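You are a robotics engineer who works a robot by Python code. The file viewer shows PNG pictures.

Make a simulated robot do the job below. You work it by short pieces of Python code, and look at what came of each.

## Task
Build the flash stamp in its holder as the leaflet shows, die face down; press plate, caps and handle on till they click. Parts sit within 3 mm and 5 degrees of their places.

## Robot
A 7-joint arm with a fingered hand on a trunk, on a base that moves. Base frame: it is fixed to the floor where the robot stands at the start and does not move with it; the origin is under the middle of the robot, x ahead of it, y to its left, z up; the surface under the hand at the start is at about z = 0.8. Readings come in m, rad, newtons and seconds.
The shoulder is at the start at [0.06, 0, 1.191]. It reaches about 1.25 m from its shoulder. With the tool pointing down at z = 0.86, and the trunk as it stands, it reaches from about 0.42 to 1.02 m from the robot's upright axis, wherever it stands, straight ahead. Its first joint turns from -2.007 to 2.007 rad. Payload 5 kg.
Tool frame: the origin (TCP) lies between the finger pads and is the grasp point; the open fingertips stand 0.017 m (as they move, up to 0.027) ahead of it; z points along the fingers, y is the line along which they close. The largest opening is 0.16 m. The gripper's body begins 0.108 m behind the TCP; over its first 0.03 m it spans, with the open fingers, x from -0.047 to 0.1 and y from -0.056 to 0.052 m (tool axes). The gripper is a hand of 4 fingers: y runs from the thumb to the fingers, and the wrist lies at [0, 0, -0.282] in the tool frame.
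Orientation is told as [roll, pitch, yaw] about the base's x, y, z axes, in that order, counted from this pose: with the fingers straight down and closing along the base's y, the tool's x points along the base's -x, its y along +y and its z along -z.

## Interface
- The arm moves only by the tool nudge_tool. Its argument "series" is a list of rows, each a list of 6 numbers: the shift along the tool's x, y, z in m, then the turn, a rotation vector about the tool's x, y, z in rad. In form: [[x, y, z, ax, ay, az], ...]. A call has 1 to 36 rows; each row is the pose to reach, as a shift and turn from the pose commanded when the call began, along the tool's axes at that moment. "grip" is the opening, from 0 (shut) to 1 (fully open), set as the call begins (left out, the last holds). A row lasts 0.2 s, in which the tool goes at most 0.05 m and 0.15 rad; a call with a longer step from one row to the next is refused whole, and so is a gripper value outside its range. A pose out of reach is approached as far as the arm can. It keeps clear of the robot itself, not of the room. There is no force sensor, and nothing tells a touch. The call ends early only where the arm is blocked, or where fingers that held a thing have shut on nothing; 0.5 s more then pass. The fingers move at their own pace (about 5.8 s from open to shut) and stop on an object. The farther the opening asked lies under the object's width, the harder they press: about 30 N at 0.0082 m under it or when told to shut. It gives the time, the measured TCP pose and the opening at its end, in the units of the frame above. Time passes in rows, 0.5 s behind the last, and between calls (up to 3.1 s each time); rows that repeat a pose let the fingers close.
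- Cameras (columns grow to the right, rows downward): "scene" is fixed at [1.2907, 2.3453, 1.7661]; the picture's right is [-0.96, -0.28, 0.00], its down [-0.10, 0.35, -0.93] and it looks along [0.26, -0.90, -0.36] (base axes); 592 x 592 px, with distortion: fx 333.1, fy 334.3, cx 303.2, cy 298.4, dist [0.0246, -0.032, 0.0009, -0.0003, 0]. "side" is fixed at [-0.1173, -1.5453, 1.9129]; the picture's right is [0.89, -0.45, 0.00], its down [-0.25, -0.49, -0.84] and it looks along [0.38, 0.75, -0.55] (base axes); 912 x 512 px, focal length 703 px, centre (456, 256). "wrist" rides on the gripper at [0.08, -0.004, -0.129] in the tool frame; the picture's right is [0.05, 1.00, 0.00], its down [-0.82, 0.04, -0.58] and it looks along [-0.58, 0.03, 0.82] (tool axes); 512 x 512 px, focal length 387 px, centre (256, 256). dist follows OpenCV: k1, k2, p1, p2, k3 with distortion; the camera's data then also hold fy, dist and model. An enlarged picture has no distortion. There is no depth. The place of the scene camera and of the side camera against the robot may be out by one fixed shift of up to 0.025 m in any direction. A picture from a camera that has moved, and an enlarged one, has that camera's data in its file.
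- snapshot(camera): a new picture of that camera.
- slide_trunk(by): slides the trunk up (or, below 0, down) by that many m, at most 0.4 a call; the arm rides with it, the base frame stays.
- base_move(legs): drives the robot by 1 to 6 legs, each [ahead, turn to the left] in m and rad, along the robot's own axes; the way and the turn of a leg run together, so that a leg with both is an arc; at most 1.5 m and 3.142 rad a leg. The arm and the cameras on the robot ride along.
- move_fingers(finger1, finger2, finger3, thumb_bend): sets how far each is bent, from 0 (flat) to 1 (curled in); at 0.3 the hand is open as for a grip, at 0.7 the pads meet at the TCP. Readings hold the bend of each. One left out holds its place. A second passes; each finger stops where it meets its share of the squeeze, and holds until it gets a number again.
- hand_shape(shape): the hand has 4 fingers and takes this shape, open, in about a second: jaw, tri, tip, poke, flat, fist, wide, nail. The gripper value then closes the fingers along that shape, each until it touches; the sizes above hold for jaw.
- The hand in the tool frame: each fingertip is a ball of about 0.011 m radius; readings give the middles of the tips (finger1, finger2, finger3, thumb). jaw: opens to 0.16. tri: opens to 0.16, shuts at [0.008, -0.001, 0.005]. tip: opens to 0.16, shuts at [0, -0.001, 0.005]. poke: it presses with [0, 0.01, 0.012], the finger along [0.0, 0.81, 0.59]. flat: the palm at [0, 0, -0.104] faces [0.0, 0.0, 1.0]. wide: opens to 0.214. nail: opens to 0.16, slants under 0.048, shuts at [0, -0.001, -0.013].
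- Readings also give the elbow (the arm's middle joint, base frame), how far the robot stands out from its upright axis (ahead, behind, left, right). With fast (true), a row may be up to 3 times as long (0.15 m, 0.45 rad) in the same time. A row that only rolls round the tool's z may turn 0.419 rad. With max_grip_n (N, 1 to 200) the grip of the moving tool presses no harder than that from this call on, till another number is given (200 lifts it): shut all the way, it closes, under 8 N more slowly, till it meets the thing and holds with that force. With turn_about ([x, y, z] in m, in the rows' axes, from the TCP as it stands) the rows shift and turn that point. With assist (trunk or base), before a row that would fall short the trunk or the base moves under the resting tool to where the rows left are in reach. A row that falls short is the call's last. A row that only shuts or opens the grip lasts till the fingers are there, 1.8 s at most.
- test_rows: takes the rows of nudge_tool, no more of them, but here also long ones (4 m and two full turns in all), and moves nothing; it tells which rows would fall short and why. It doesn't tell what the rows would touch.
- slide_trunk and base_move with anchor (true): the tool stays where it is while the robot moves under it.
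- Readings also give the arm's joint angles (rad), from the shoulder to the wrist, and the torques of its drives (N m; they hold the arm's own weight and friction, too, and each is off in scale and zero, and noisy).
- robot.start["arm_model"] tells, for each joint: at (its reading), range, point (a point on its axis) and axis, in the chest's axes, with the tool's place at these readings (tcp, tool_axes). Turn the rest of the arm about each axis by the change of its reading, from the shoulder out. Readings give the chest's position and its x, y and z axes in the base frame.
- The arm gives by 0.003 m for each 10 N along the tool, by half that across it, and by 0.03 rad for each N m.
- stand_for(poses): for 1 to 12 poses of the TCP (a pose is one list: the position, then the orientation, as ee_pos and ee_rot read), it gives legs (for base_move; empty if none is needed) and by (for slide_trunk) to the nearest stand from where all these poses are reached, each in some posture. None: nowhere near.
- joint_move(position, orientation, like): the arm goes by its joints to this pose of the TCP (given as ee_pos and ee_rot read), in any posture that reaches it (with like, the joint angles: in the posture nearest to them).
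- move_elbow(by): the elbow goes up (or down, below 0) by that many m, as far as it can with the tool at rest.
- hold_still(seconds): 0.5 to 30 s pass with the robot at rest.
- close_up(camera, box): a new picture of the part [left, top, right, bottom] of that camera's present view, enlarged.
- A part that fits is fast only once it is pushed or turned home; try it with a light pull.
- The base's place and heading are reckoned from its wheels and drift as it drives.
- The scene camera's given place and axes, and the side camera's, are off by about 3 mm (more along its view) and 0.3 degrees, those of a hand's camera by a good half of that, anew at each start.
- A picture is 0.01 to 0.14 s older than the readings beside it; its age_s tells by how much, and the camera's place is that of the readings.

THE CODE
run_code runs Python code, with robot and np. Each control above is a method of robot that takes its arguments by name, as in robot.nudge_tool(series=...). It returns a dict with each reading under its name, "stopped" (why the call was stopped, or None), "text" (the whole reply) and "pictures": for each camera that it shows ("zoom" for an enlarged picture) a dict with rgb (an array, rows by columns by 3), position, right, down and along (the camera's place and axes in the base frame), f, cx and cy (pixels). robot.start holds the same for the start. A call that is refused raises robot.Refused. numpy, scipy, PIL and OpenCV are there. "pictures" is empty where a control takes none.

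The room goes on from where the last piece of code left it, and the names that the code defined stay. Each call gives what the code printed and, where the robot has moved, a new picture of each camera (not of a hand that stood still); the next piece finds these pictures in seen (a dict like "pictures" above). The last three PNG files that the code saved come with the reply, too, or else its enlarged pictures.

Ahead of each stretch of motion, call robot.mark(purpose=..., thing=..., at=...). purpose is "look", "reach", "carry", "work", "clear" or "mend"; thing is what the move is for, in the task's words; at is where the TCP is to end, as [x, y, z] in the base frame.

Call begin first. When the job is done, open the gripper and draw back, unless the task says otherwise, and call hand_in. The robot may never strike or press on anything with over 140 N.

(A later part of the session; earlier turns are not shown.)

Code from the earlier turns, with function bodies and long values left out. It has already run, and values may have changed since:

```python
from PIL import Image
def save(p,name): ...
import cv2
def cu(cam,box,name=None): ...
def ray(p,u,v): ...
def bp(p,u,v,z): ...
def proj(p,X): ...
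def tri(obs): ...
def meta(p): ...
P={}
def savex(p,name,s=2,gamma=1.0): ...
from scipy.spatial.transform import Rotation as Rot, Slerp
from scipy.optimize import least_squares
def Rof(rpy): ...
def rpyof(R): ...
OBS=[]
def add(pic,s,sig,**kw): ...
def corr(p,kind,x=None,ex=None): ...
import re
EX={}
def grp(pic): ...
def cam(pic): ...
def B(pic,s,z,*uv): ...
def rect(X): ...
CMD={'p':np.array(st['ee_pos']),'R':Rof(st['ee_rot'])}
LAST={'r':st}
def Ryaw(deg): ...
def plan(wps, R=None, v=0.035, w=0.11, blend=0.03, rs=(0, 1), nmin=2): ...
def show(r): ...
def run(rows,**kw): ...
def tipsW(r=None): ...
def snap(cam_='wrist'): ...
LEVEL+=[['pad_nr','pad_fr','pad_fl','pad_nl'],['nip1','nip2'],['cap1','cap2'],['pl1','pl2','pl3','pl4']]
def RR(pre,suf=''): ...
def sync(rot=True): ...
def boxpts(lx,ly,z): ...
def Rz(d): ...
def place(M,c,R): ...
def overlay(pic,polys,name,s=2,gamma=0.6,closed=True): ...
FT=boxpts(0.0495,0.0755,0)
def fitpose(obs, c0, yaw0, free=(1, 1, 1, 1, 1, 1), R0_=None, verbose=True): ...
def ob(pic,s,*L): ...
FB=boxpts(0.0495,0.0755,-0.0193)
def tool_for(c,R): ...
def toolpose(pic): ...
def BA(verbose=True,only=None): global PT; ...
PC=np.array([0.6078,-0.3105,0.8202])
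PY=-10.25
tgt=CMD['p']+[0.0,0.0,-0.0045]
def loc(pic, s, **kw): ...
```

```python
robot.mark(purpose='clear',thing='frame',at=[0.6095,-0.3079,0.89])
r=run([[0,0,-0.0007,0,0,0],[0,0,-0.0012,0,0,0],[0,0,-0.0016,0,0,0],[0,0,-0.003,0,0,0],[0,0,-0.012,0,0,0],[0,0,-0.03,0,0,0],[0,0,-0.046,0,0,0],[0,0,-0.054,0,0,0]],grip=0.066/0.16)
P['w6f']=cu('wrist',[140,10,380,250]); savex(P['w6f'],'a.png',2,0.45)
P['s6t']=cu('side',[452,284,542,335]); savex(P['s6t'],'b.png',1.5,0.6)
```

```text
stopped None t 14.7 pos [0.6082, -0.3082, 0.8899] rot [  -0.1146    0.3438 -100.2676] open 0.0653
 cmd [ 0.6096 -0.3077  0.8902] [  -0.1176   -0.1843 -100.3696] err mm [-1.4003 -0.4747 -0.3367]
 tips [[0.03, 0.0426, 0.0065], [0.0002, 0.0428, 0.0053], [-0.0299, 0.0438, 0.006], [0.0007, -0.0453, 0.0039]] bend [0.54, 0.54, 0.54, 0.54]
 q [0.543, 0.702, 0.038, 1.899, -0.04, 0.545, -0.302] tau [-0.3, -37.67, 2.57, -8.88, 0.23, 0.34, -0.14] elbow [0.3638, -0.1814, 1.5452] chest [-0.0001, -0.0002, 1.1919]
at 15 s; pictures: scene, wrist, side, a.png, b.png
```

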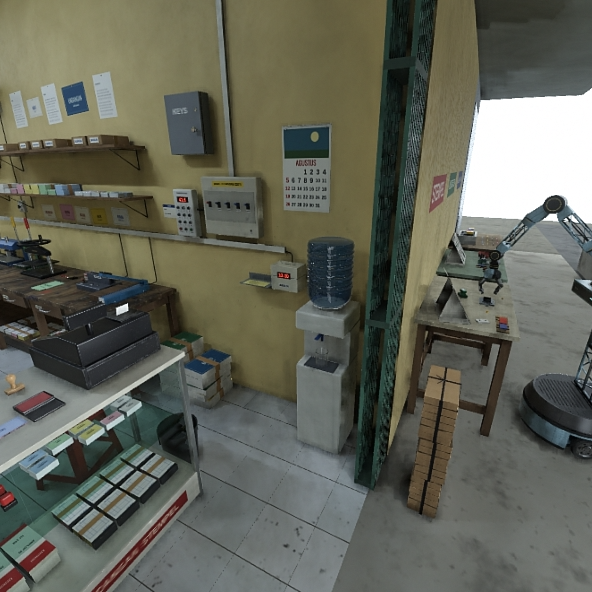

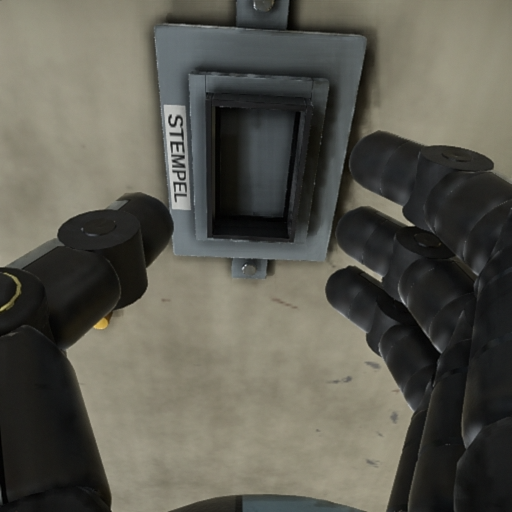

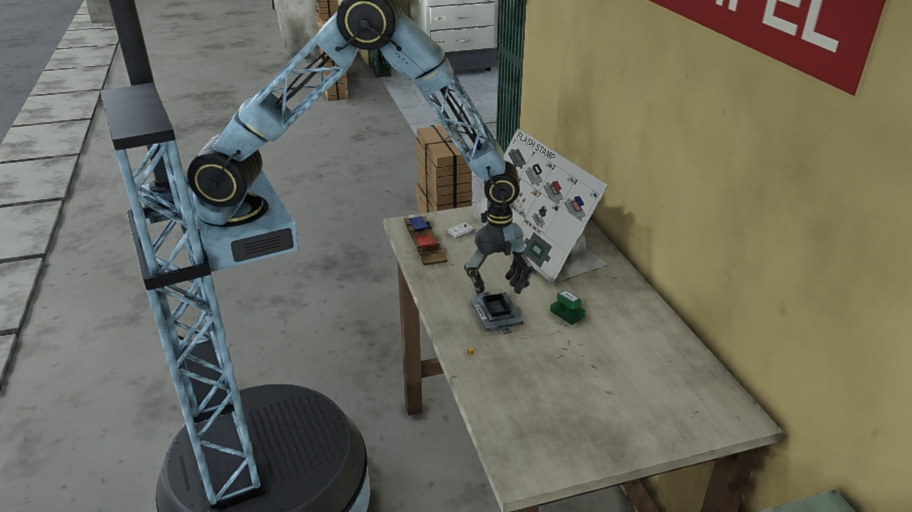

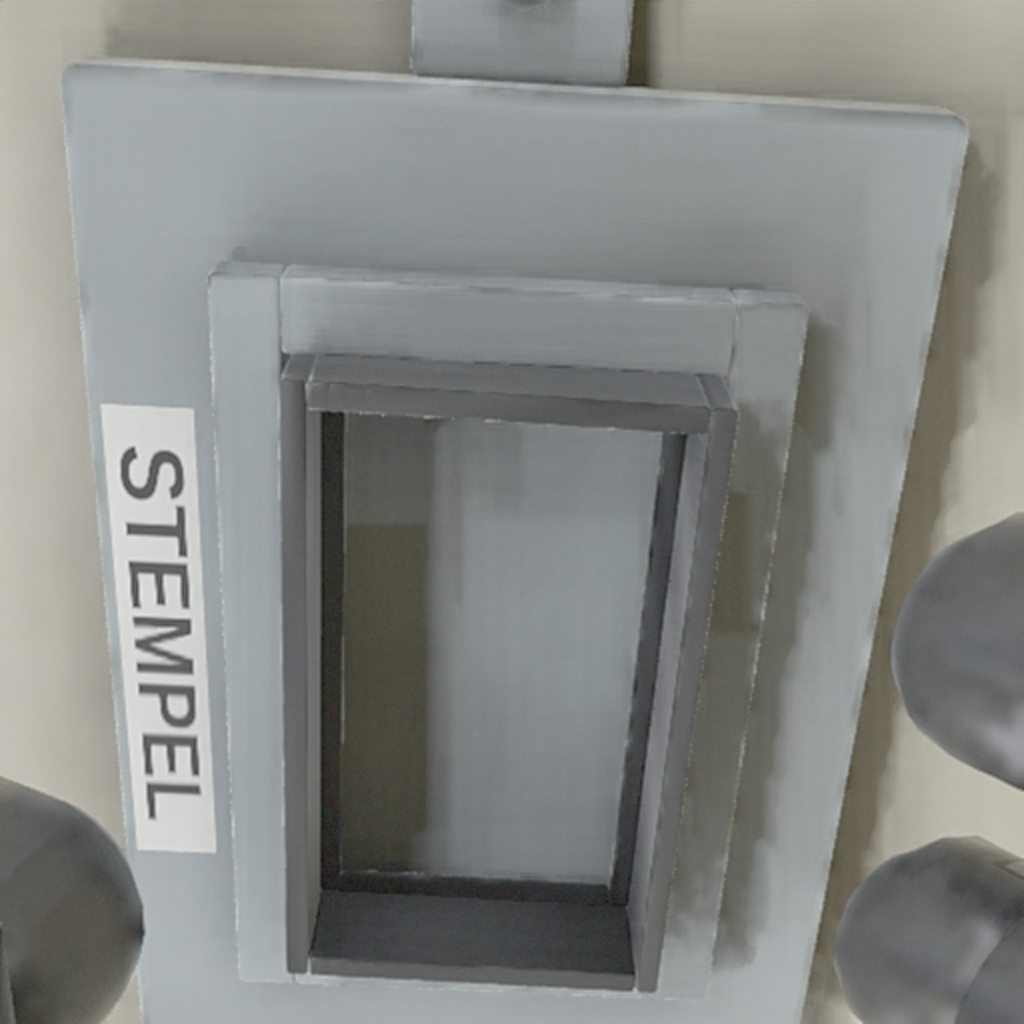

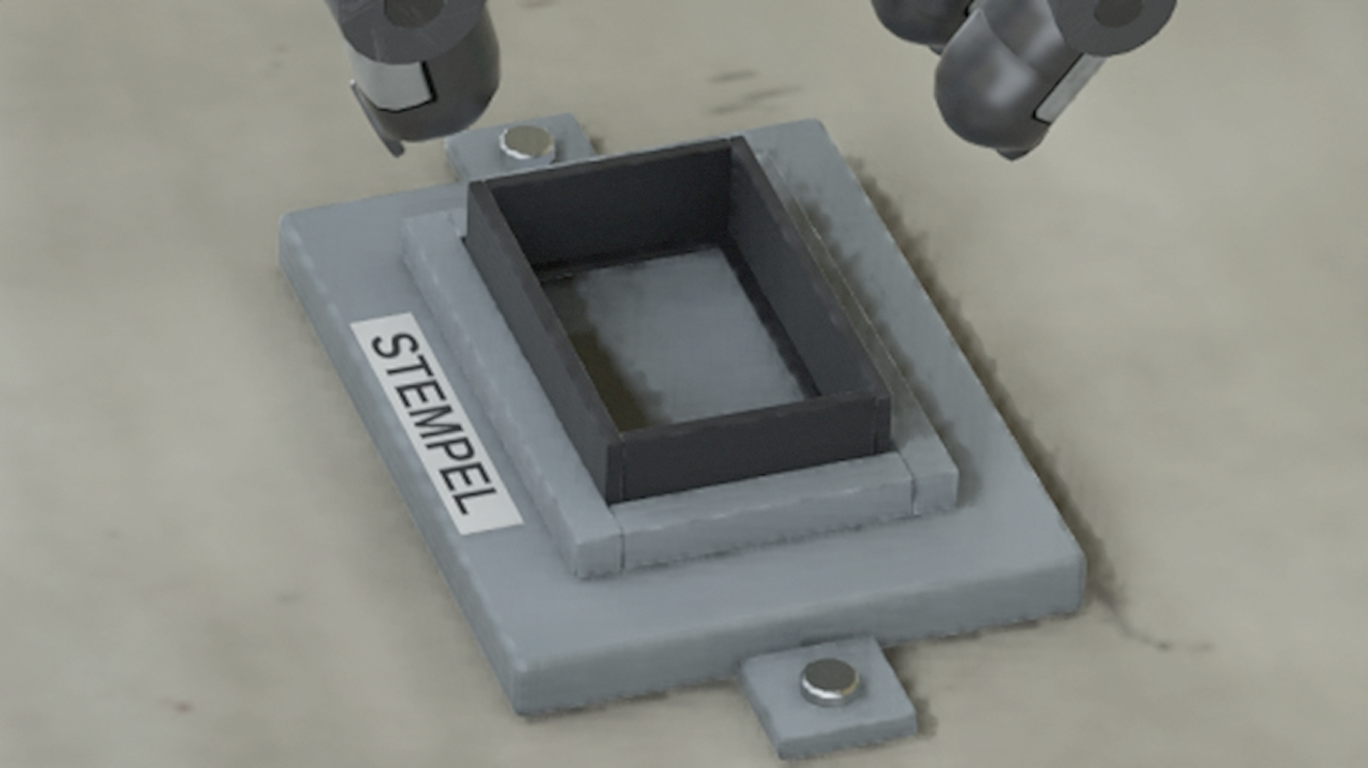

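```python
add('w6f',2,1.2,p_nr=(281,352),p_fr=(729,376),st3=(100,404),st4=(193,408),st1=(136,850),st2=(216,853),po_nl=(239,980),po_fl=(708,998),po_nr=(208,275),po_fr=(808,306),h_nr=(280,377),h_fr=(737,408),h_fl=(656,993),h_nl=(287,973),i_nr=(306,410),i_fr=(708,433),i_fl=(635,975),i_nl=(308,958))
add('s6t',1.5,1.5,h_nr=(468,183),h_fr=(744,134),h_fl=(892,397),h_nl=(608,445),po_nr=(404,219),po_fl=(958,472))
add('w3f',2,1.5,po_nr=(164,68),po_fr=(885,107))
LEVEL[2]+=['po_fl','po_nr','po_fr'];LEVEL.append([a+b for a in('h_','i_') for b in ('nl','fl','fr','nr')])
BA(only='h_|i_|po')
print(RR('h_'),RR('i_'),RR('p_'),RR('po_'),RR('die_'),sep='\n')
def frame_of(pre):
    X=np.array([PT[pre+k] for k in ['nl','fl','fr','nr']]);c=X.mean(0)
    a=(X[1]-X[0]+X[2]-X[3]);b=(X[3]-X[0]+X[2]-X[1]);b/=np.linalg.norm(b);a=np.cross(b,[0,0,1]);a/=np.linalg.norm(a);return c,np.c_[a,b,np.cross(a,b)]
OT=np.array([[0,1,0],[1,0,0],[0,0,-1.]])  # tool axes in part axes
dc,dR=frame_of('die_');print(dc,Rot.from_matrix(dR).as_euler('xyz',degrees=True))
CMD['p'],Rm=toolpose('w6f');CMD['R']=Rof(np.radians([-0.08,0.2,-100.3]))
tgt=dc+dR[:,2]*0.055
robot.mark(purpose='reach',thing='die',at=tgt.tolist())
r=robot.hand_shape(shape='nail');LAST['r']=r;show(r)
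r=run(plan([(CMD['p']+tgt)/2+[0,0,0.03],tgt],dR@OT,blend=0.2,v=0.035),grip=0.048/0.16)
```

```text
cost 64.65261031543186 433 225
{'s': array([-0.0132,  0.0108, -0.0037,  0.0002,  0.0008,  0.0005]), 'c': array([-0.0125,  0.0143, -0.0041, -0.0012, -0.0038,  0.0046]), 'w': array([ 0.0004, -0.0006,  0.0012, -0.0007, -0.0006,  0.0001])}
{'w0': array([-0.0001, -0.0002,  0.0002, -0.0004, -0.0003,  0.0005]), 'w1': array([-0.0011, -0.0006, -0.0004, -0.    ,  0.0007, -0.0003]), 'w3': array([ 0.0006, -0.0003,  0.0005, -0.0003, -0.0004, -0.0002]), 'w4': array([ 0.0005,  0.0007, -0.0006, -0.0009, -0.0003, -0.0005]), 'w5': array([-0.0004,  0.0004, -0.0013, -0.0006,  0.0007, -0.0002]), 'w6': array([ 0.0007,  0.0005, -0.0006,  0.0001, -0.0005, -0.0004])}
{'s0f': [('f_nl_t', array([0.2, 4. ]))], 's6t': [('h_nr', array([-0.8,  4.1])), ('h_fr', array([0.4, 5. ])), ('h_fl', array([1.5, 3.8])), ('h_nl', array([0.1, 6.1]))], 'w6f': [('h_fl', array([-0.3, -3.2])), ('h_nl', array([ 0.5, -3.1]))]}
h_fl [ 0.6251 -0.3529  0.8295]
h_fr [ 0.6396 -0.2781  0.8294]
h_nl [ 0.5759 -0.3434  0.8295]
h_nr [ 0.5904 -0.2685  0.8294]
i_fl [ 0.6225 -0.3513  0.8294]
i_fr [ 0.6363 -0.2806  0.8294]
i_nl [ 0.5788 -0.3429  0.8294]
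i_nr [ 0.5924 -0.2724  0.8293]
po_fl [ 0.6326 -0.3625  0.8195]
po_fr [ 0.6486 -0.2706  0.82  ]
po_nl [ 0.5662 -0.3507  0.8196]
po_nr [ 0.583  -0.2592  0.8196]
('c', array([ 0.6078, -0.3107,  0.8294]), 'a 0.0501 -11.0', 'b 0.0762 79.0')
('c', array([ 0.6075, -0.3118,  0.8294]), 'a 0.0446 -10.7', 'b 0.0719 79.0')
('c', array([ 0.6076, -0.3109,  0.8196]), 'a 0.0511 -10.3', 'b 0.0777 79.7')
('c', array([ 0.6076, -0.3107,  0.8197]), 'a 0.0670 -10.0', 'b 0.0932 79.9')
('c', array([0.582 , 0.0632, 0.8197]), 'a 0.0424 -11.4', 'b 0.0674 78.9')
[0.582  0.0632 0.8197] [ -8.8718   0.     -11.0739]
stopped None t 15.6 pos [0.6083, -0.3082, 0.8896] rot [  -0.1146    0.3438 -100.2676] open 0.1602
 cmd [ 0.6087 -0.3077  0.8911] [  -0.08    0.2  -100.3 ] err mm [-0.3827 -0.5063 -1.4754]
 tips [[0.03, 0.1229, -0.0133], [-0.0003, 0.0908, 0.007], [-0.0299, 0.118, -0.0086], [-0.0005, -0.0912, 0.0053]] bend [0.02, 0.3, 0.08, 0.31]
 q [0.543, 0.702, 0.038, 1.899, -0.038, 0.543, -0.302] tau [0.01, -38.01, 2.41, -8.1, 0.21, 0.25, -0.05] elbow [0.366, -0.1813, 1.5427] chest [-0.0002, -0.0002, 1.1919]
stopped None t 18.9 pos [0.5829, 0.0733, 0.8714] rot [  -0.1146   -8.9381 -101.2989] open 0.0487
 cmd [0.5836 0.0715 0.8741] [   0.       -8.8718 -101.0739] err mm [-0.7164  1.7633 -2.6726]
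 tips [[0.0294, 0.1248, -0.0151], [-0.0002, 0.0341, -0.012], [-0.03, 0.1243, -0.0148], [0.0003, -0.0373, -0.0127]] bend [0.02, 0.62, 0.01, 0.46]
 q [-0.358, 0.656, -0.173, 2.119, -0.089, 0.442, 0.496] tau [-0.18, -34.72, 0.09, -5.9, 0.14, 0.2, -0.02] elbow [0.3802, 0.1107, 1.5609] chest [-0.0002, 0.0002, 1.1917]
at 19 s; pictures: scene, wrist, side
```

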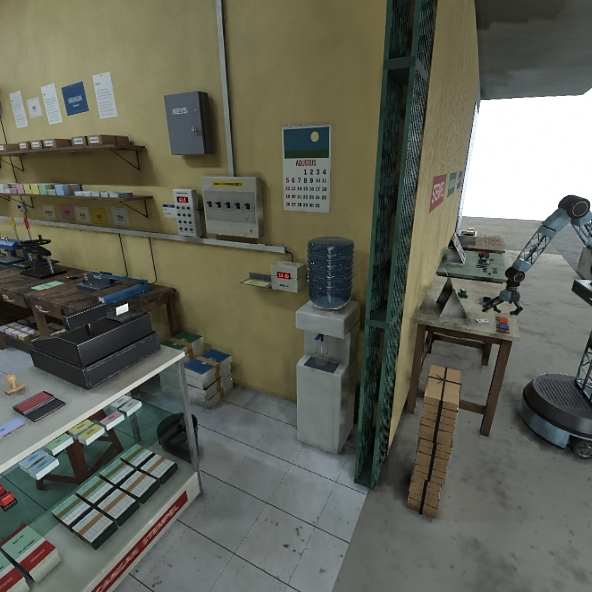

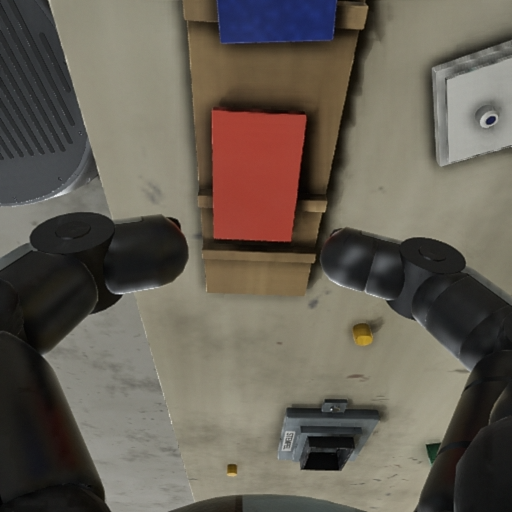

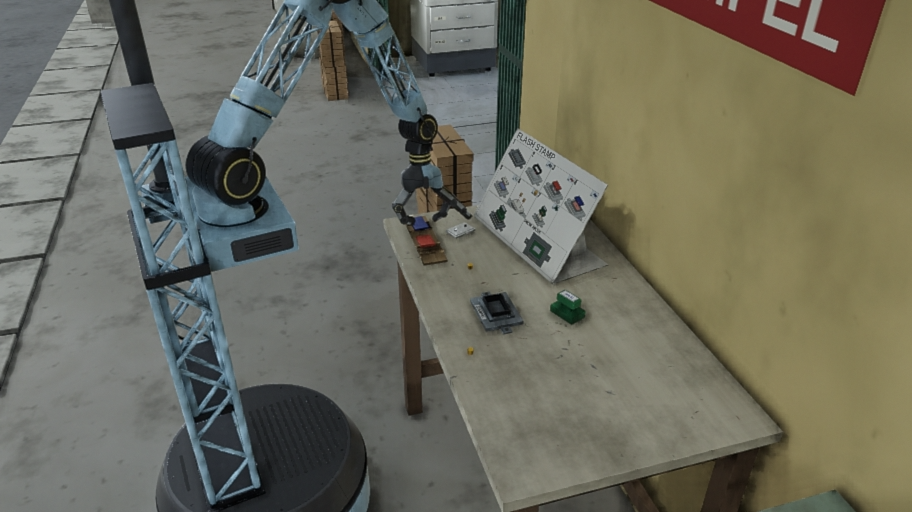

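```python
BA(False);BA(only='h_');print(RR('h_'),RR('i_'),RR('p_'),sep='\n')
print(tipsW())
P['w7']=seen['wrist']
P['w7d']=cu('wrist',[150,90,370,310]); savex(P['w7d'],'a.png',2,0.55)
P['s7t']=cu('side',[383,195,483,251]); savex(P['s7t'],'b.png',1.5,0.5)
P['c7t']=cu('scene',[478,290,528,340]); savex(P['c7t'],'c.png',2,0.5)
```

```text
cost 29.409131012108208 433 225
{'s': array([-0.0126,  0.0119, -0.003 ,  0.    ,  0.0007, -0.    ]), 'c': array([-0.0135,  0.014 , -0.0032, -0.0014, -0.0041,  0.0045]), 'w': array([ 0.0004, -0.0004,  0.0009, -0.0008, -0.0003,  0.0002])}
{'w0': array([ 0.0001,  0.0001,  0.0003, -0.0001, -0.0006,  0.0007]), 'w1': array([-0.001 , -0.0002, -0.0003, -0.    ,  0.0008, -0.0002]), 'w3': array([ 0.0005, -0.0002,  0.0005, -0.0004, -0.0003, -0.0003]), 'w4': array([ 0.0005,  0.0007, -0.0006, -0.0009, -0.0003, -0.0005]), 'w5': array([-0.0004,  0.0004, -0.0013, -0.0006,  0.0007, -0.0002]), 'w6': array([ 0.0004,  0.0003, -0.0009,  0.0005, -0.0006, -0.0003])}
{'s0f': [('f_nl_t', array([0.1, 4.1]))]}
h_fl [ 0.6247 -0.3524  0.8319]
h_fr [ 0.6392 -0.2777  0.832 ]
h_nl [ 0.576  -0.3428  0.832 ]
h_nr [ 0.5904 -0.2683  0.8319]
('c', array([ 0.6076, -0.3103,  0.832 ]), 'a 0.0497 -11.1', 'b 0.0760 79.0')
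('c', array([ 0.6075, -0.3105,  0.832 ]), 'a 0.0439 -10.7', 'b 0.0704 79.0')
('c', array([ 0.6076, -0.3106,  0.8204]), 'a 0.0510 -10.3', 'b 0.0774 79.8')
[[0.7115 0.0796 0.8815]
 [0.6167 0.0682 0.8832]
 [0.6995 0.0221 0.8904]
 [0.5468 0.0828 0.884 ]]
at 19 s; pictures: a.png, b.png, c.png
```

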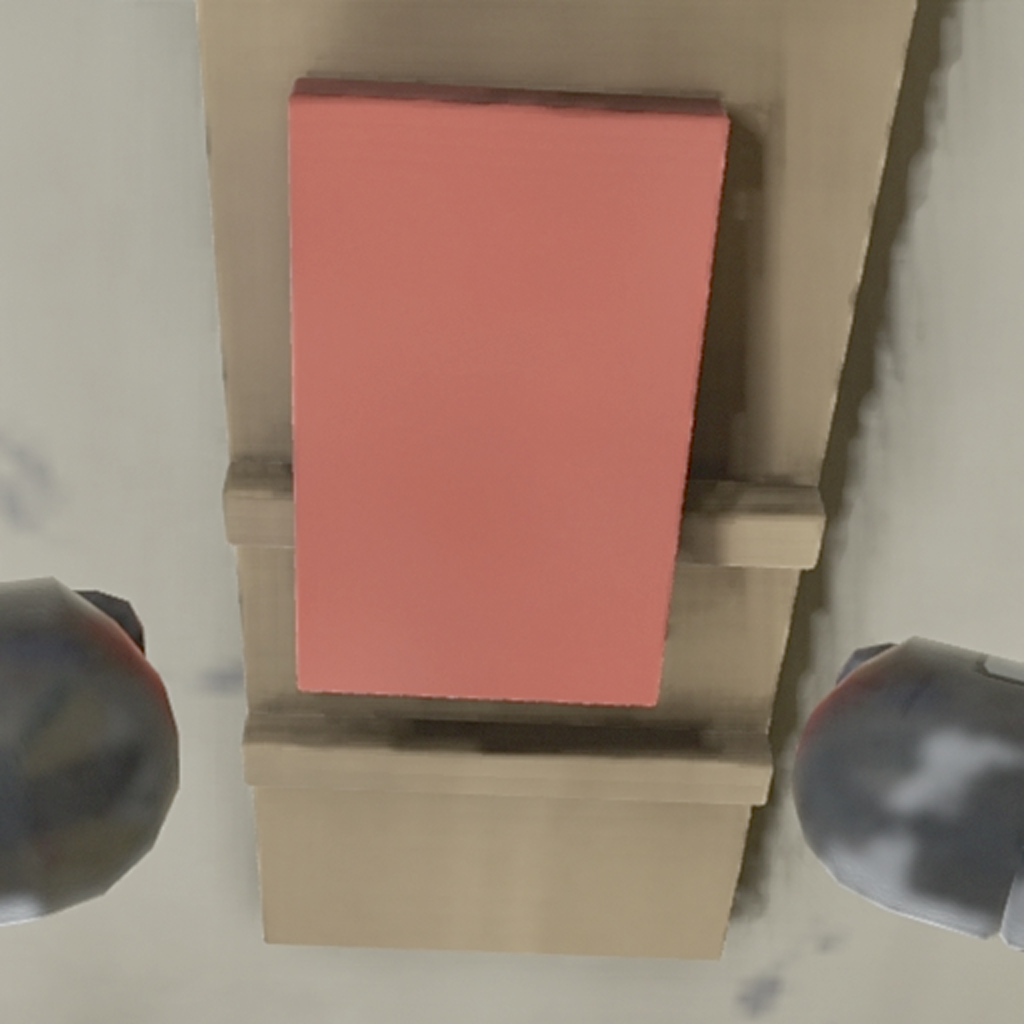

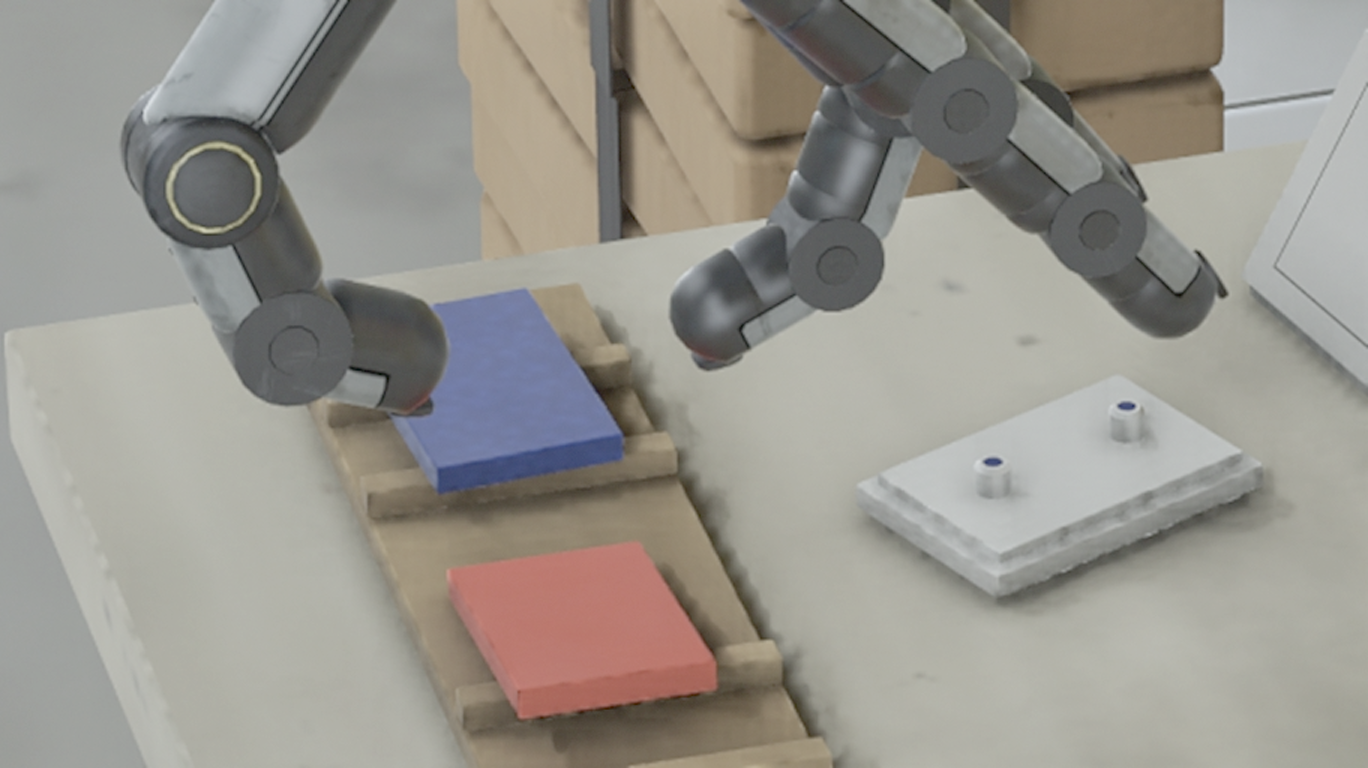

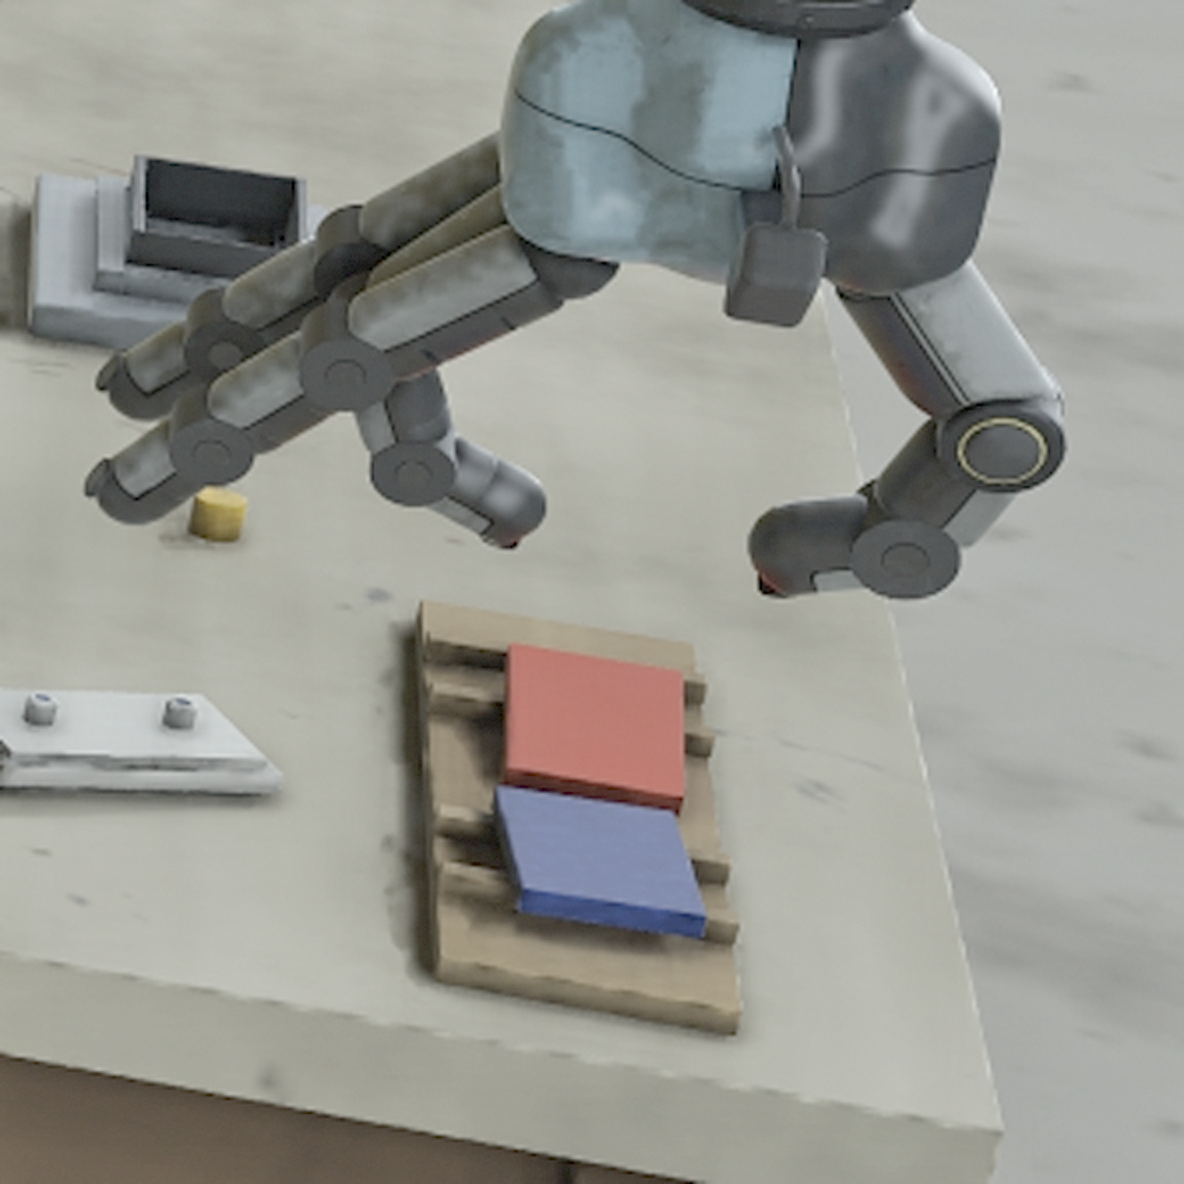

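```python
P['w7a']=cu('wrist',[125,195,211,281]);P['w7b']=cu('wrist',[295,205,381,291])
def g_(im,g): return (255*(im/255.)**g).astype(np.uint8)
Image.fromarray(cv2.resize(g_(np.hstack([P['w7a']['rgb'],P['w7b']['rgb']]),0.45),None,fx=1.5,fy=1.5,interpolation=cv2.INTER_CUBIC)).save('a.png')
P['s7n']=cu('side',[396,205,450,235]); savex(P['s7n'],'b.png',1.5,0.5)
P['c7n']=cu('scene',[492,305,520,325]); savex(P['c7n'],'c.png',2,0.5)
```

```text
at 19 s; pictures: a.png, b.png, c.png
```

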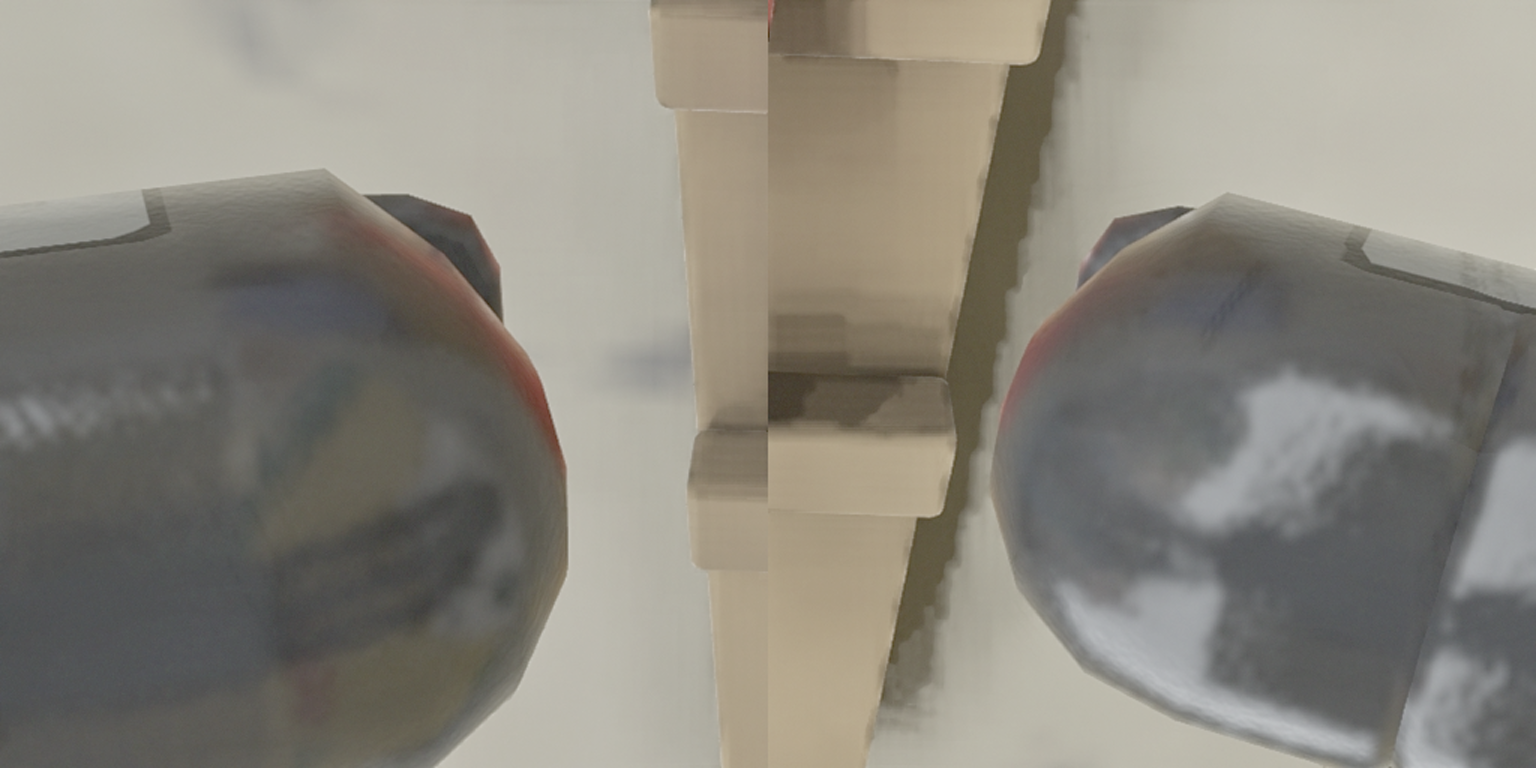

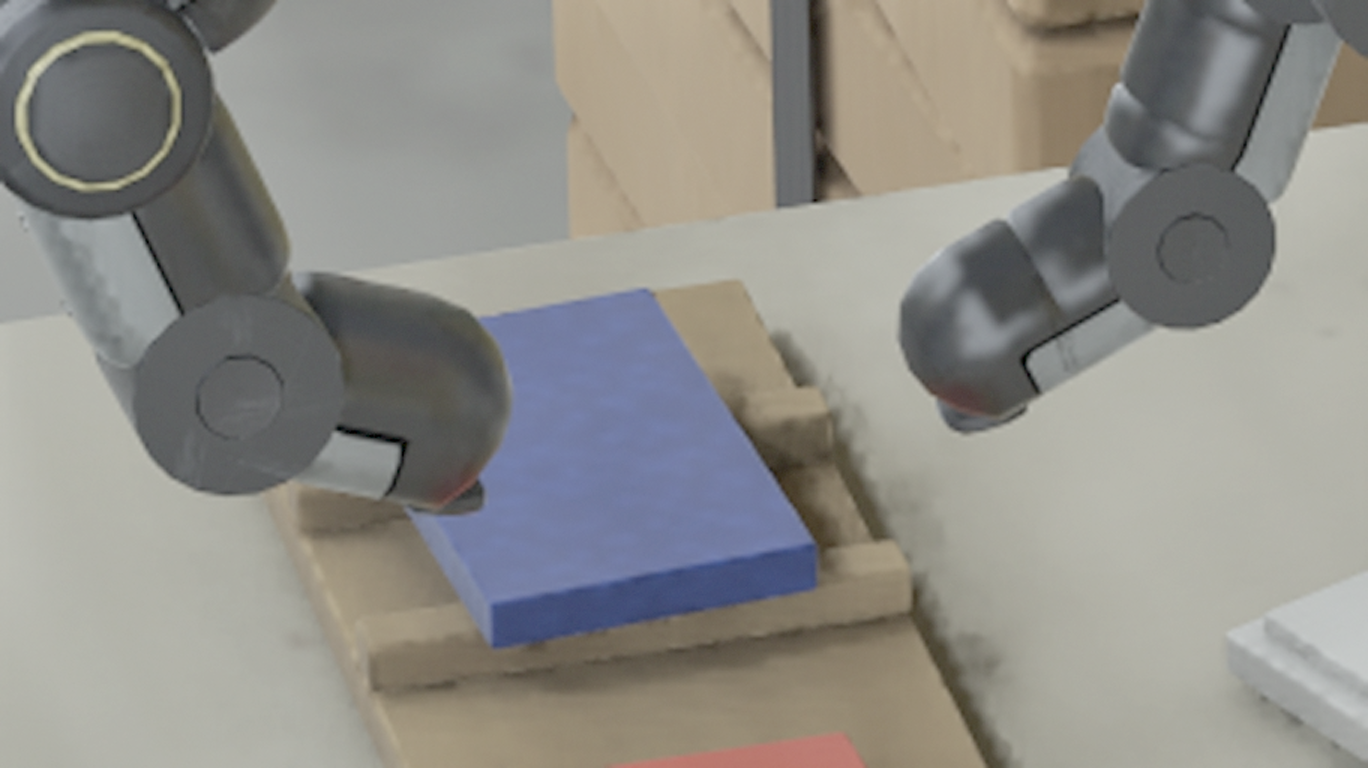

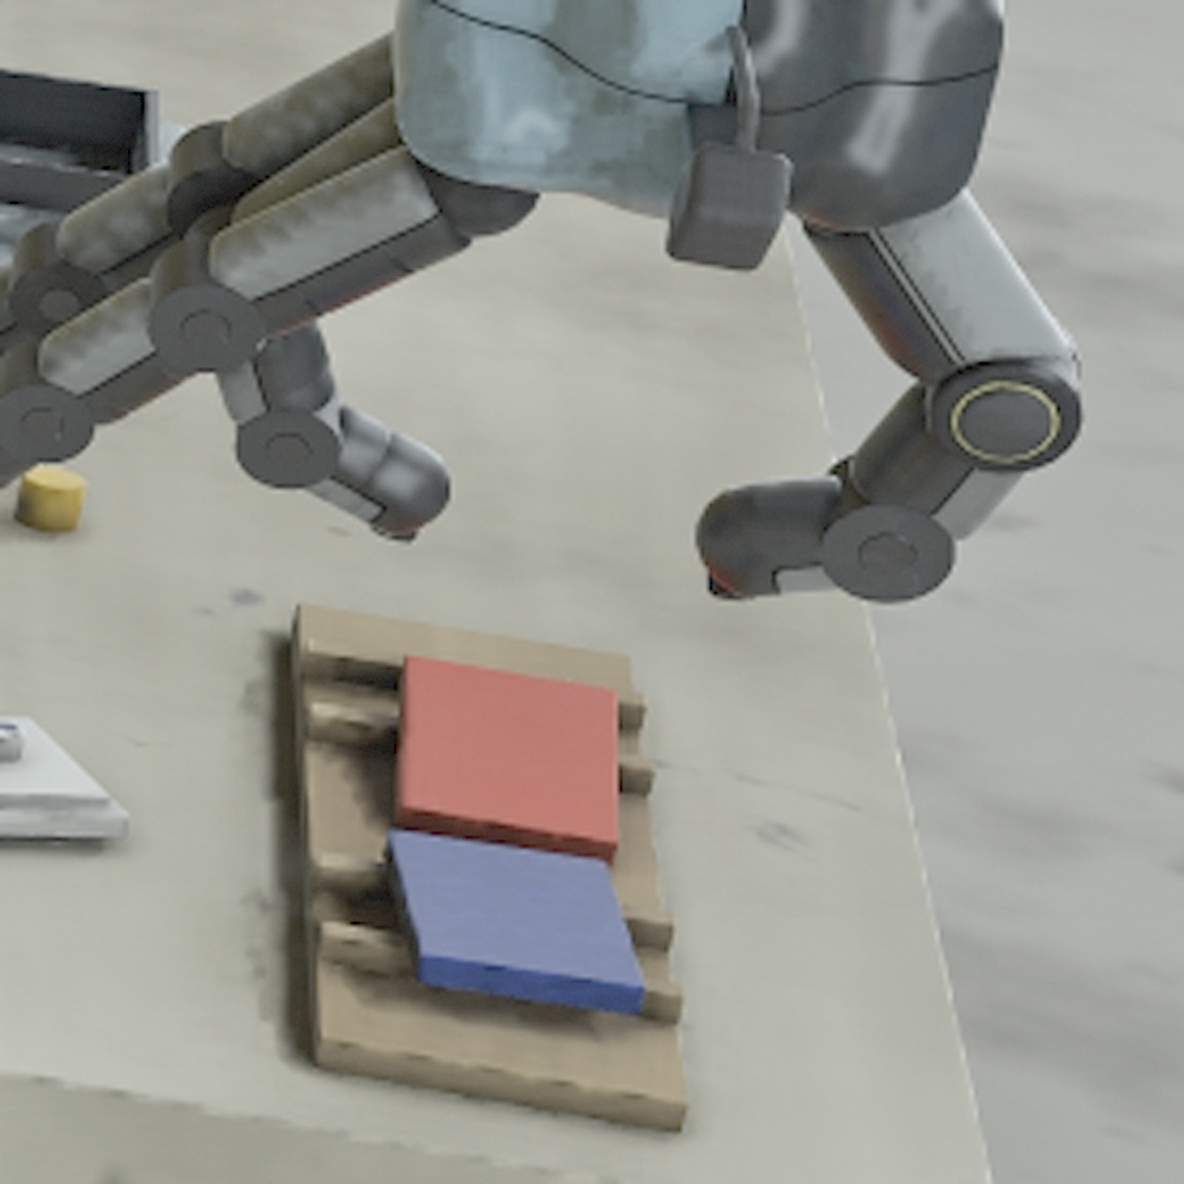

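```python
add('w7d',2,1.2,die_nr=(288,95),die_fr=(730,117),die_fl=(658,706),die_nl=(297,690))
add('w7a',1.5,4,nailT=(502,300));add('w7b',1.5,4,nailF=(1076-768,295))
add('s7n',1.5,3,nailT=(482,487),nailF=(938,405));add('c7n',2,1.5,nailT=(708,580),nailF=(417,531))
add('w7a',1.5,5,ballT=(265,515));add('w7b',1.5,5,ballF=(1276-768,478))
add('s7n',1.5,3,ballT=(412,398),ballF=(990,326));add('c7n',2,1.5,ballT=(752,537),ballF=(400,484))
add('s7t',1.5,1.5,die_nr=(446,569),die_fr=(639,541),die_fl=(717,661),die_nl=(518,688),dieb_nl=(519,721),dieb_fl=(715,692),pad_nl=(438,468),pad_fl=(623,433),padb_nl=(439,494),padb_fl=(622,459))
add('w7',1,0.6,pad_nl=(221,43),pad_fl=(334,39.5),nip1=(491,119.5),pl1=(446.5,79),pl4=(450,163))
PT.pop('nailT',None)
BA(False);BA(only='nail|ball|die_')
pt,Rt=toolpose('w7d');print(pt,np.degrees(rpyof(Rt)))
for n in ['nailT','nailF','ballT','ballF','die_nl','die_fl','die_fr','die_nr']: print(n,1000*Rt.T@(PT[n]-pt))
dc,dR=frame_of('die_');print(dc,Rot.from_matrix(dR).as_euler('xyz',degrees=True),RR('die_'))
def below(top,pic,s,uv,n=np.array([0,0,1.])):
    ts=np.linspace(0,0.03,601);e=np.linalg.norm(proj(cam(pic),top-np.outer(ts,n))*s-np.array(uv),axis=1);return ts[e.argmin()],e.min()
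print(below(PT['die_nl'],'s7t',1.5,(519,721),dR[:,2]),below(PT['die_fl'],'s7t',1.5,(715,692),dR[:,2]),below(PT['pad_nl'],'s7t',1.5,(439,494)),below(PT['pad_fl'],'s7t',1.5,(622,459)))
OBS=[o for o in OBS if not re.match('dieb|padb',o[1])]
```

```text
cost 40.54657797017811 501 255
{'s': array([-0.0124,  0.0128, -0.0028, -0.0004,  0.0008,  0.0001]), 'c': array([-0.0126,  0.0136, -0.0031, -0.0018, -0.0038,  0.004 ]), 'w': array([ 0.0003, -0.0003,  0.001 , -0.0001, -0.    ,  0.0002])}
{'w0': array([ 0.0001,  0.0001,  0.0003, -0.0002, -0.0007,  0.0007]), 'w1': array([-0.001 , -0.0002, -0.0003, -0.    ,  0.0008, -0.0003]), 'w3': array([ 0.0005, -0.0003,  0.0005, -0.0004, -0.0003, -0.0003]), 'w4': array([ 0.0005,  0.0007, -0.0006, -0.0009, -0.0003, -0.0005]), 'w5': array([-0.0004,  0.0004, -0.0013, -0.0006,  0.0007, -0.0002]), 'w6': array([ 0.0004,  0.0002, -0.0009,  0.0005, -0.0006, -0.0004]), 'w7': array([-0.0001,  0.0001,  0.0001,  0.0004, -0.0001,  0.0002])}
{'s0f': [('f_nl_t', array([0.2, 4.2]))], 's7n': [('nailT', array([-2.8, -1.6]))]}
ballF [0.6181 0.0666 0.884 ]
ballT [0.5483 0.0803 0.8851]
die_fl [0.5959 0.025  0.8258]
die_fr [0.609  0.0912 0.8153]
die_nl [0.5541 0.0337 0.8262]
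die_nr [0.5671 0.0995 0.8155]
nailF [0.6116 0.0681 0.8735]
nailT [0.5557 0.079  0.8717]
[0.5834 0.0718 0.871 ] [  -0.0894   -8.9697 -101.2522]
nailT [  1.529  -28.5738  -0.9803]
nailF [ 1.4696 28.4247 -2.8698]
ballT [ -0.7479 -36.0165 -14.1315]
ballF [ -0.3919  35.0505 -13.2332]
die_nl [-35.5871 -21.1537  50.9957]
die_fl [-35.8834  21.5617  51.3931]
die_fr [32.4058 21.4018 51.1648]
die_nr [ 32.2944 -21.2963  51.0752]
[0.5815 0.0624 0.8207] [ -8.9069   0.     -11.1234] ('c', array([0.5815, 0.0624, 0.8207]), 'a 0.0427 -11.4', 'b 0.0681 78.9')
(np.float64(0.007749999999999999), np.float64(1.6361125264542047)) (np.float64(0.0072499999999999995), np.float64(2.7633132529916518)) (np.float64(0.0063999999999999994), np.float64(0.06730222587740915)) (np.float64(0.0063999999999999994), np.float64(2.3807497988851765))
at 19 s; pictures: none, as the robot has not moved
```

```python
CMD['p'],CMD['R']=pt.copy(),Rof(np.radians([-0.05,-8.93,-101.2]))
tgt=dc-dR[:,2]*0.0044
robot.mark(purpose='reach',thing='die',at=tgt.tolist())
r=run(plan([tgt],v=0.016))
P['w8d']=cu('wrist',[150,120,370,340]); savex(P['w8d'],'a.png',2,0.55)
P['s8t']=cu('side',[393,217,483,267]); savex(P['s8t'],'b.png',1.5,0.5)
```

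```text
stopped None t 20.5 pos [0.5817, 0.0605, 0.8185] rot [  -0.1719   -8.8236 -101.1843] open 0.0487
 cmd [0.5814 0.0617 0.8163] [  -0.05   -8.93 -101.2 ] err mm [ 0.3128 -1.1956  2.1562]
 tips [[0.0294, 0.1248, -0.0151], [-0.0002, 0.0341, -0.012], [-0.0303, 0.1238, -0.0147], [0.0001, -0.0371, -0.0147]] bend [0.02, 0.62, 0.01, 0.45]
 q [-0.332, 0.757, -0.166, 2.11, -0.086, 0.346, 0.487] tau [-0.8, -36.0, -0.54, -4.65, 0.03, 0.3, 0.05] elbow [0.417, 0.1128, 1.5239] chest [-0.0002, 0.0001, 1.1917]
at 21 s; pictures: scene, wrist, side, a.png, b.png
```

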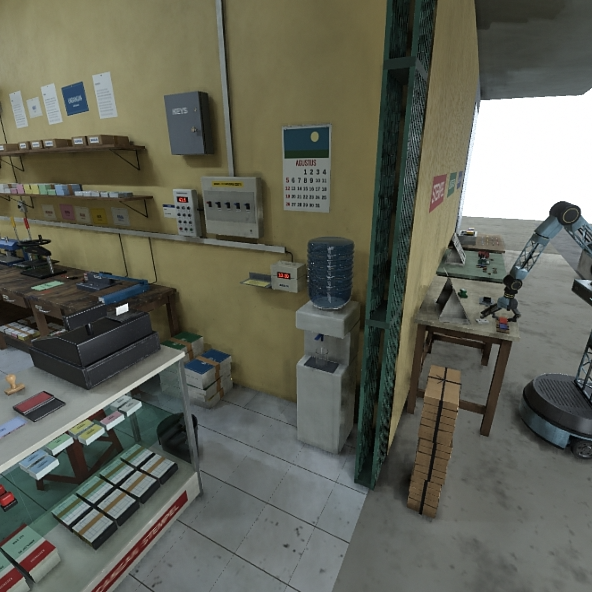

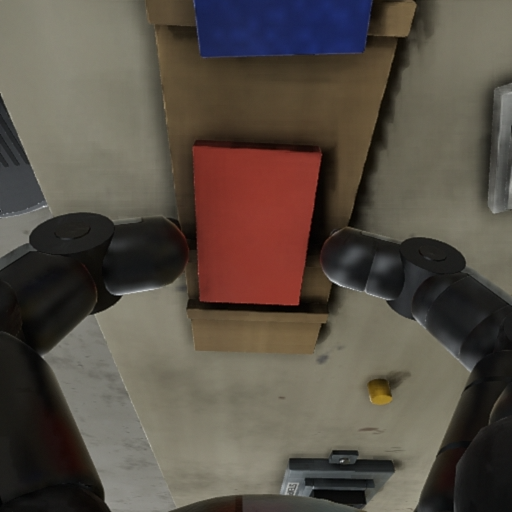

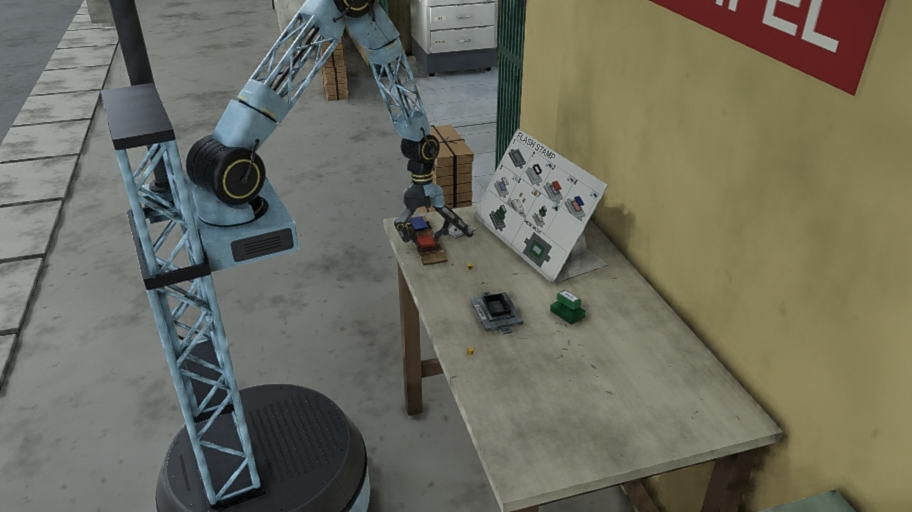

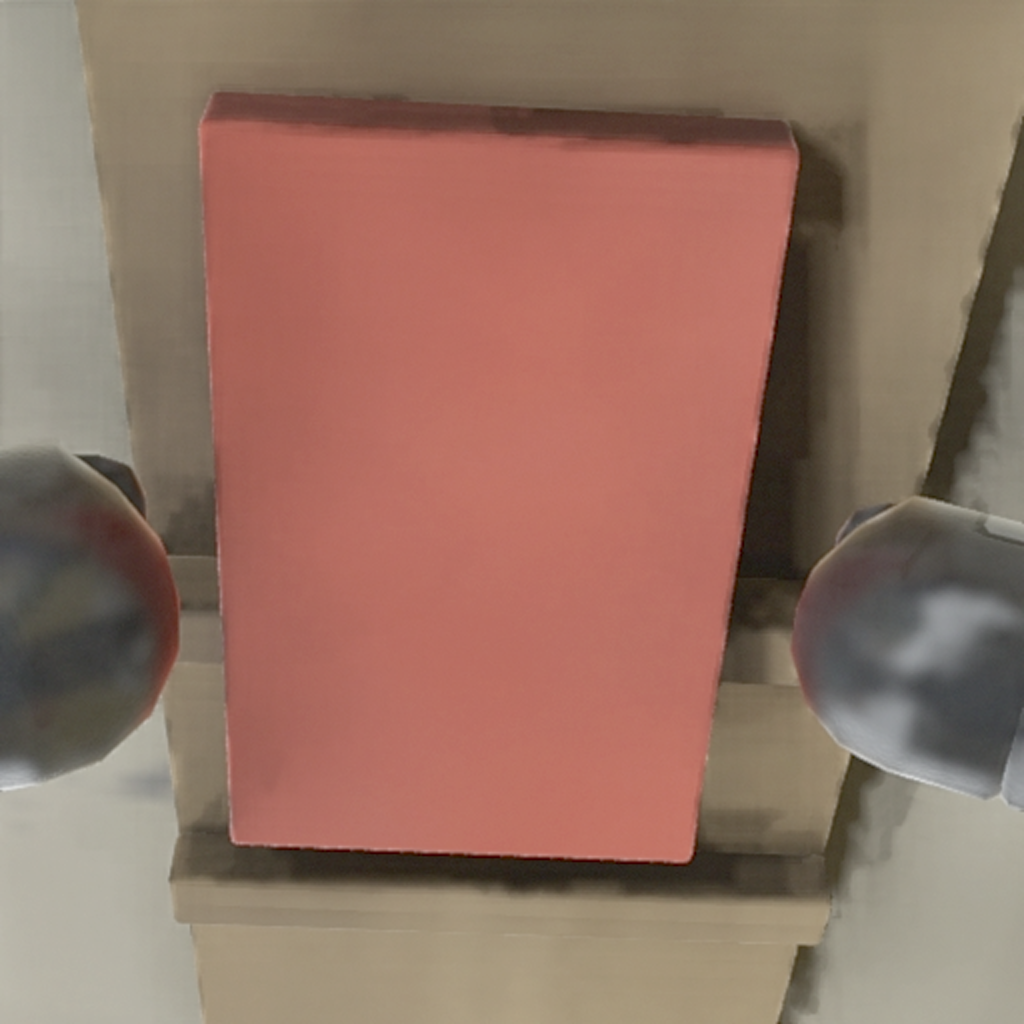

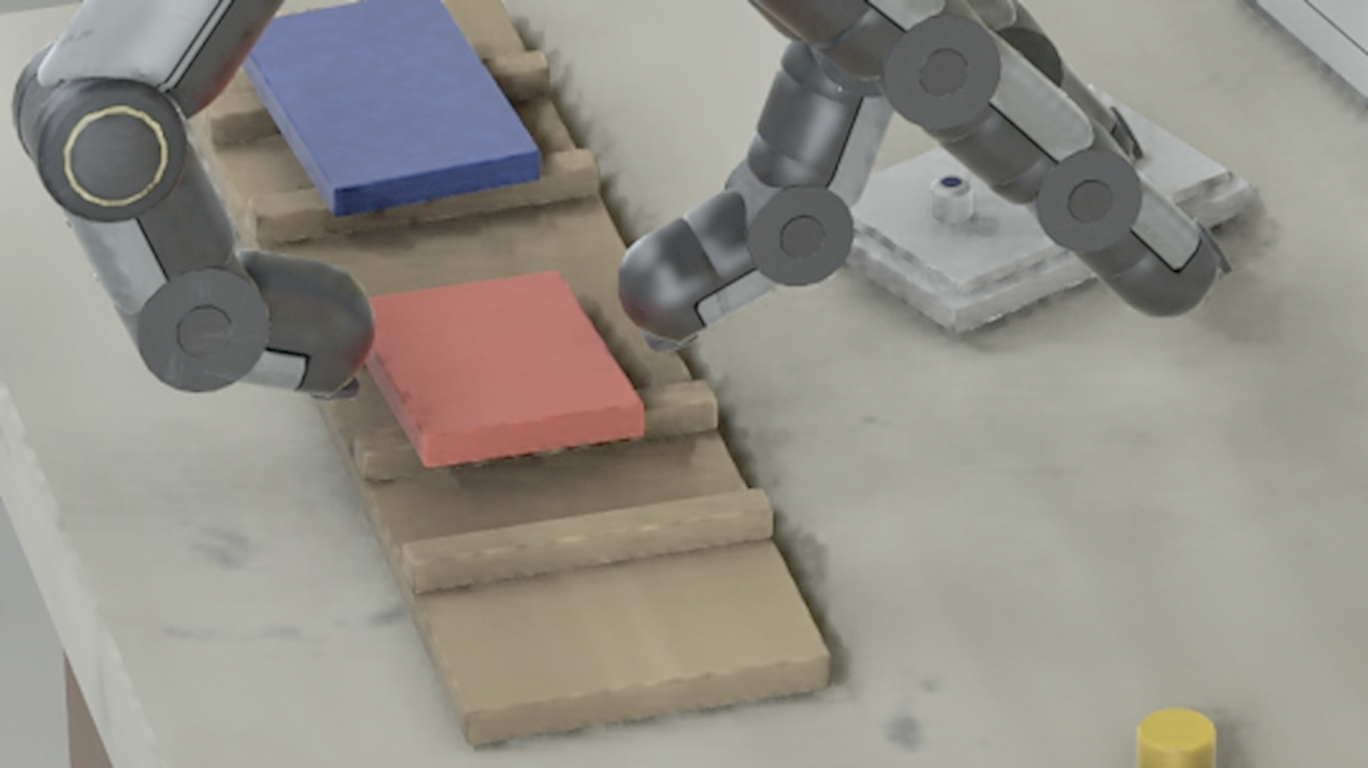

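```python
pt,Rt=loc('w8d',2,die_nr=(199,120),die_fr=(800,150),die_fl=(693,863),die_nl=(230,843))
print(1000*Rt.T@(dc-pt))
DT=boxpts(0.0427,0.0681,0)
def intool(pic,c,R):
    pt,Rt=toolpose(pic);h=(Rt.T@(c-pt),Rt.T@R);print(' in tool mm',1000*h[0],'tilt',Rot.from_matrix(OT@h[1]).as_euler('xyz',degrees=True));return h
c,R=fitpose(ob('w8d',2,(DT[3],(199,120)),(DT[2],(800,150)),(DT[1],(693,863)),(DT[0],(230,843))),dc,0,R0_=dR);intool('w8d',c,R)
def onplane(pic,s,uv,pt,Rt,x=0):
    o,d=ray(cam(pic),uv[0]/s,uv[1]/s);o=Rt.T@(o-pt);d=Rt.T@d;return 1000*(o+d*(x-o[0])/d[0])
print(onplane('s8t',1.5,(357,384),pt,Rt),onplane('s8t',1.5,(645,336),pt,Rt))
```

```text
w8d ex [ 0.0005 -0.0003 -0.0012  0.0012  0.0004  0.0007] res [-0.3  0.4  0.5 -0.2 -0.6 -0.8  0.4  0.4]
 tool [0.5822 0.0604 0.8173] [  -0.1008   -8.8777 -101.1796]
[ 1.2379 -1.054  -3.6552]
fit c [0.5815 0.0623 0.8206] rpy [ -9.09    -0.2848 -11.0614] res [-0.2 -0.3  0.1  0.1 -0.5 -0.1  0.6  0.2]
 in tool mm [ 1.184  -1.0868 -3.5595] tilt [-0.2123 -0.4004  0.0729]
[  0.     -28.165   -1.3065] [ 0.     28.8729 -2.515 ]
at 21 s; pictures: none, as the robot has not moved
```

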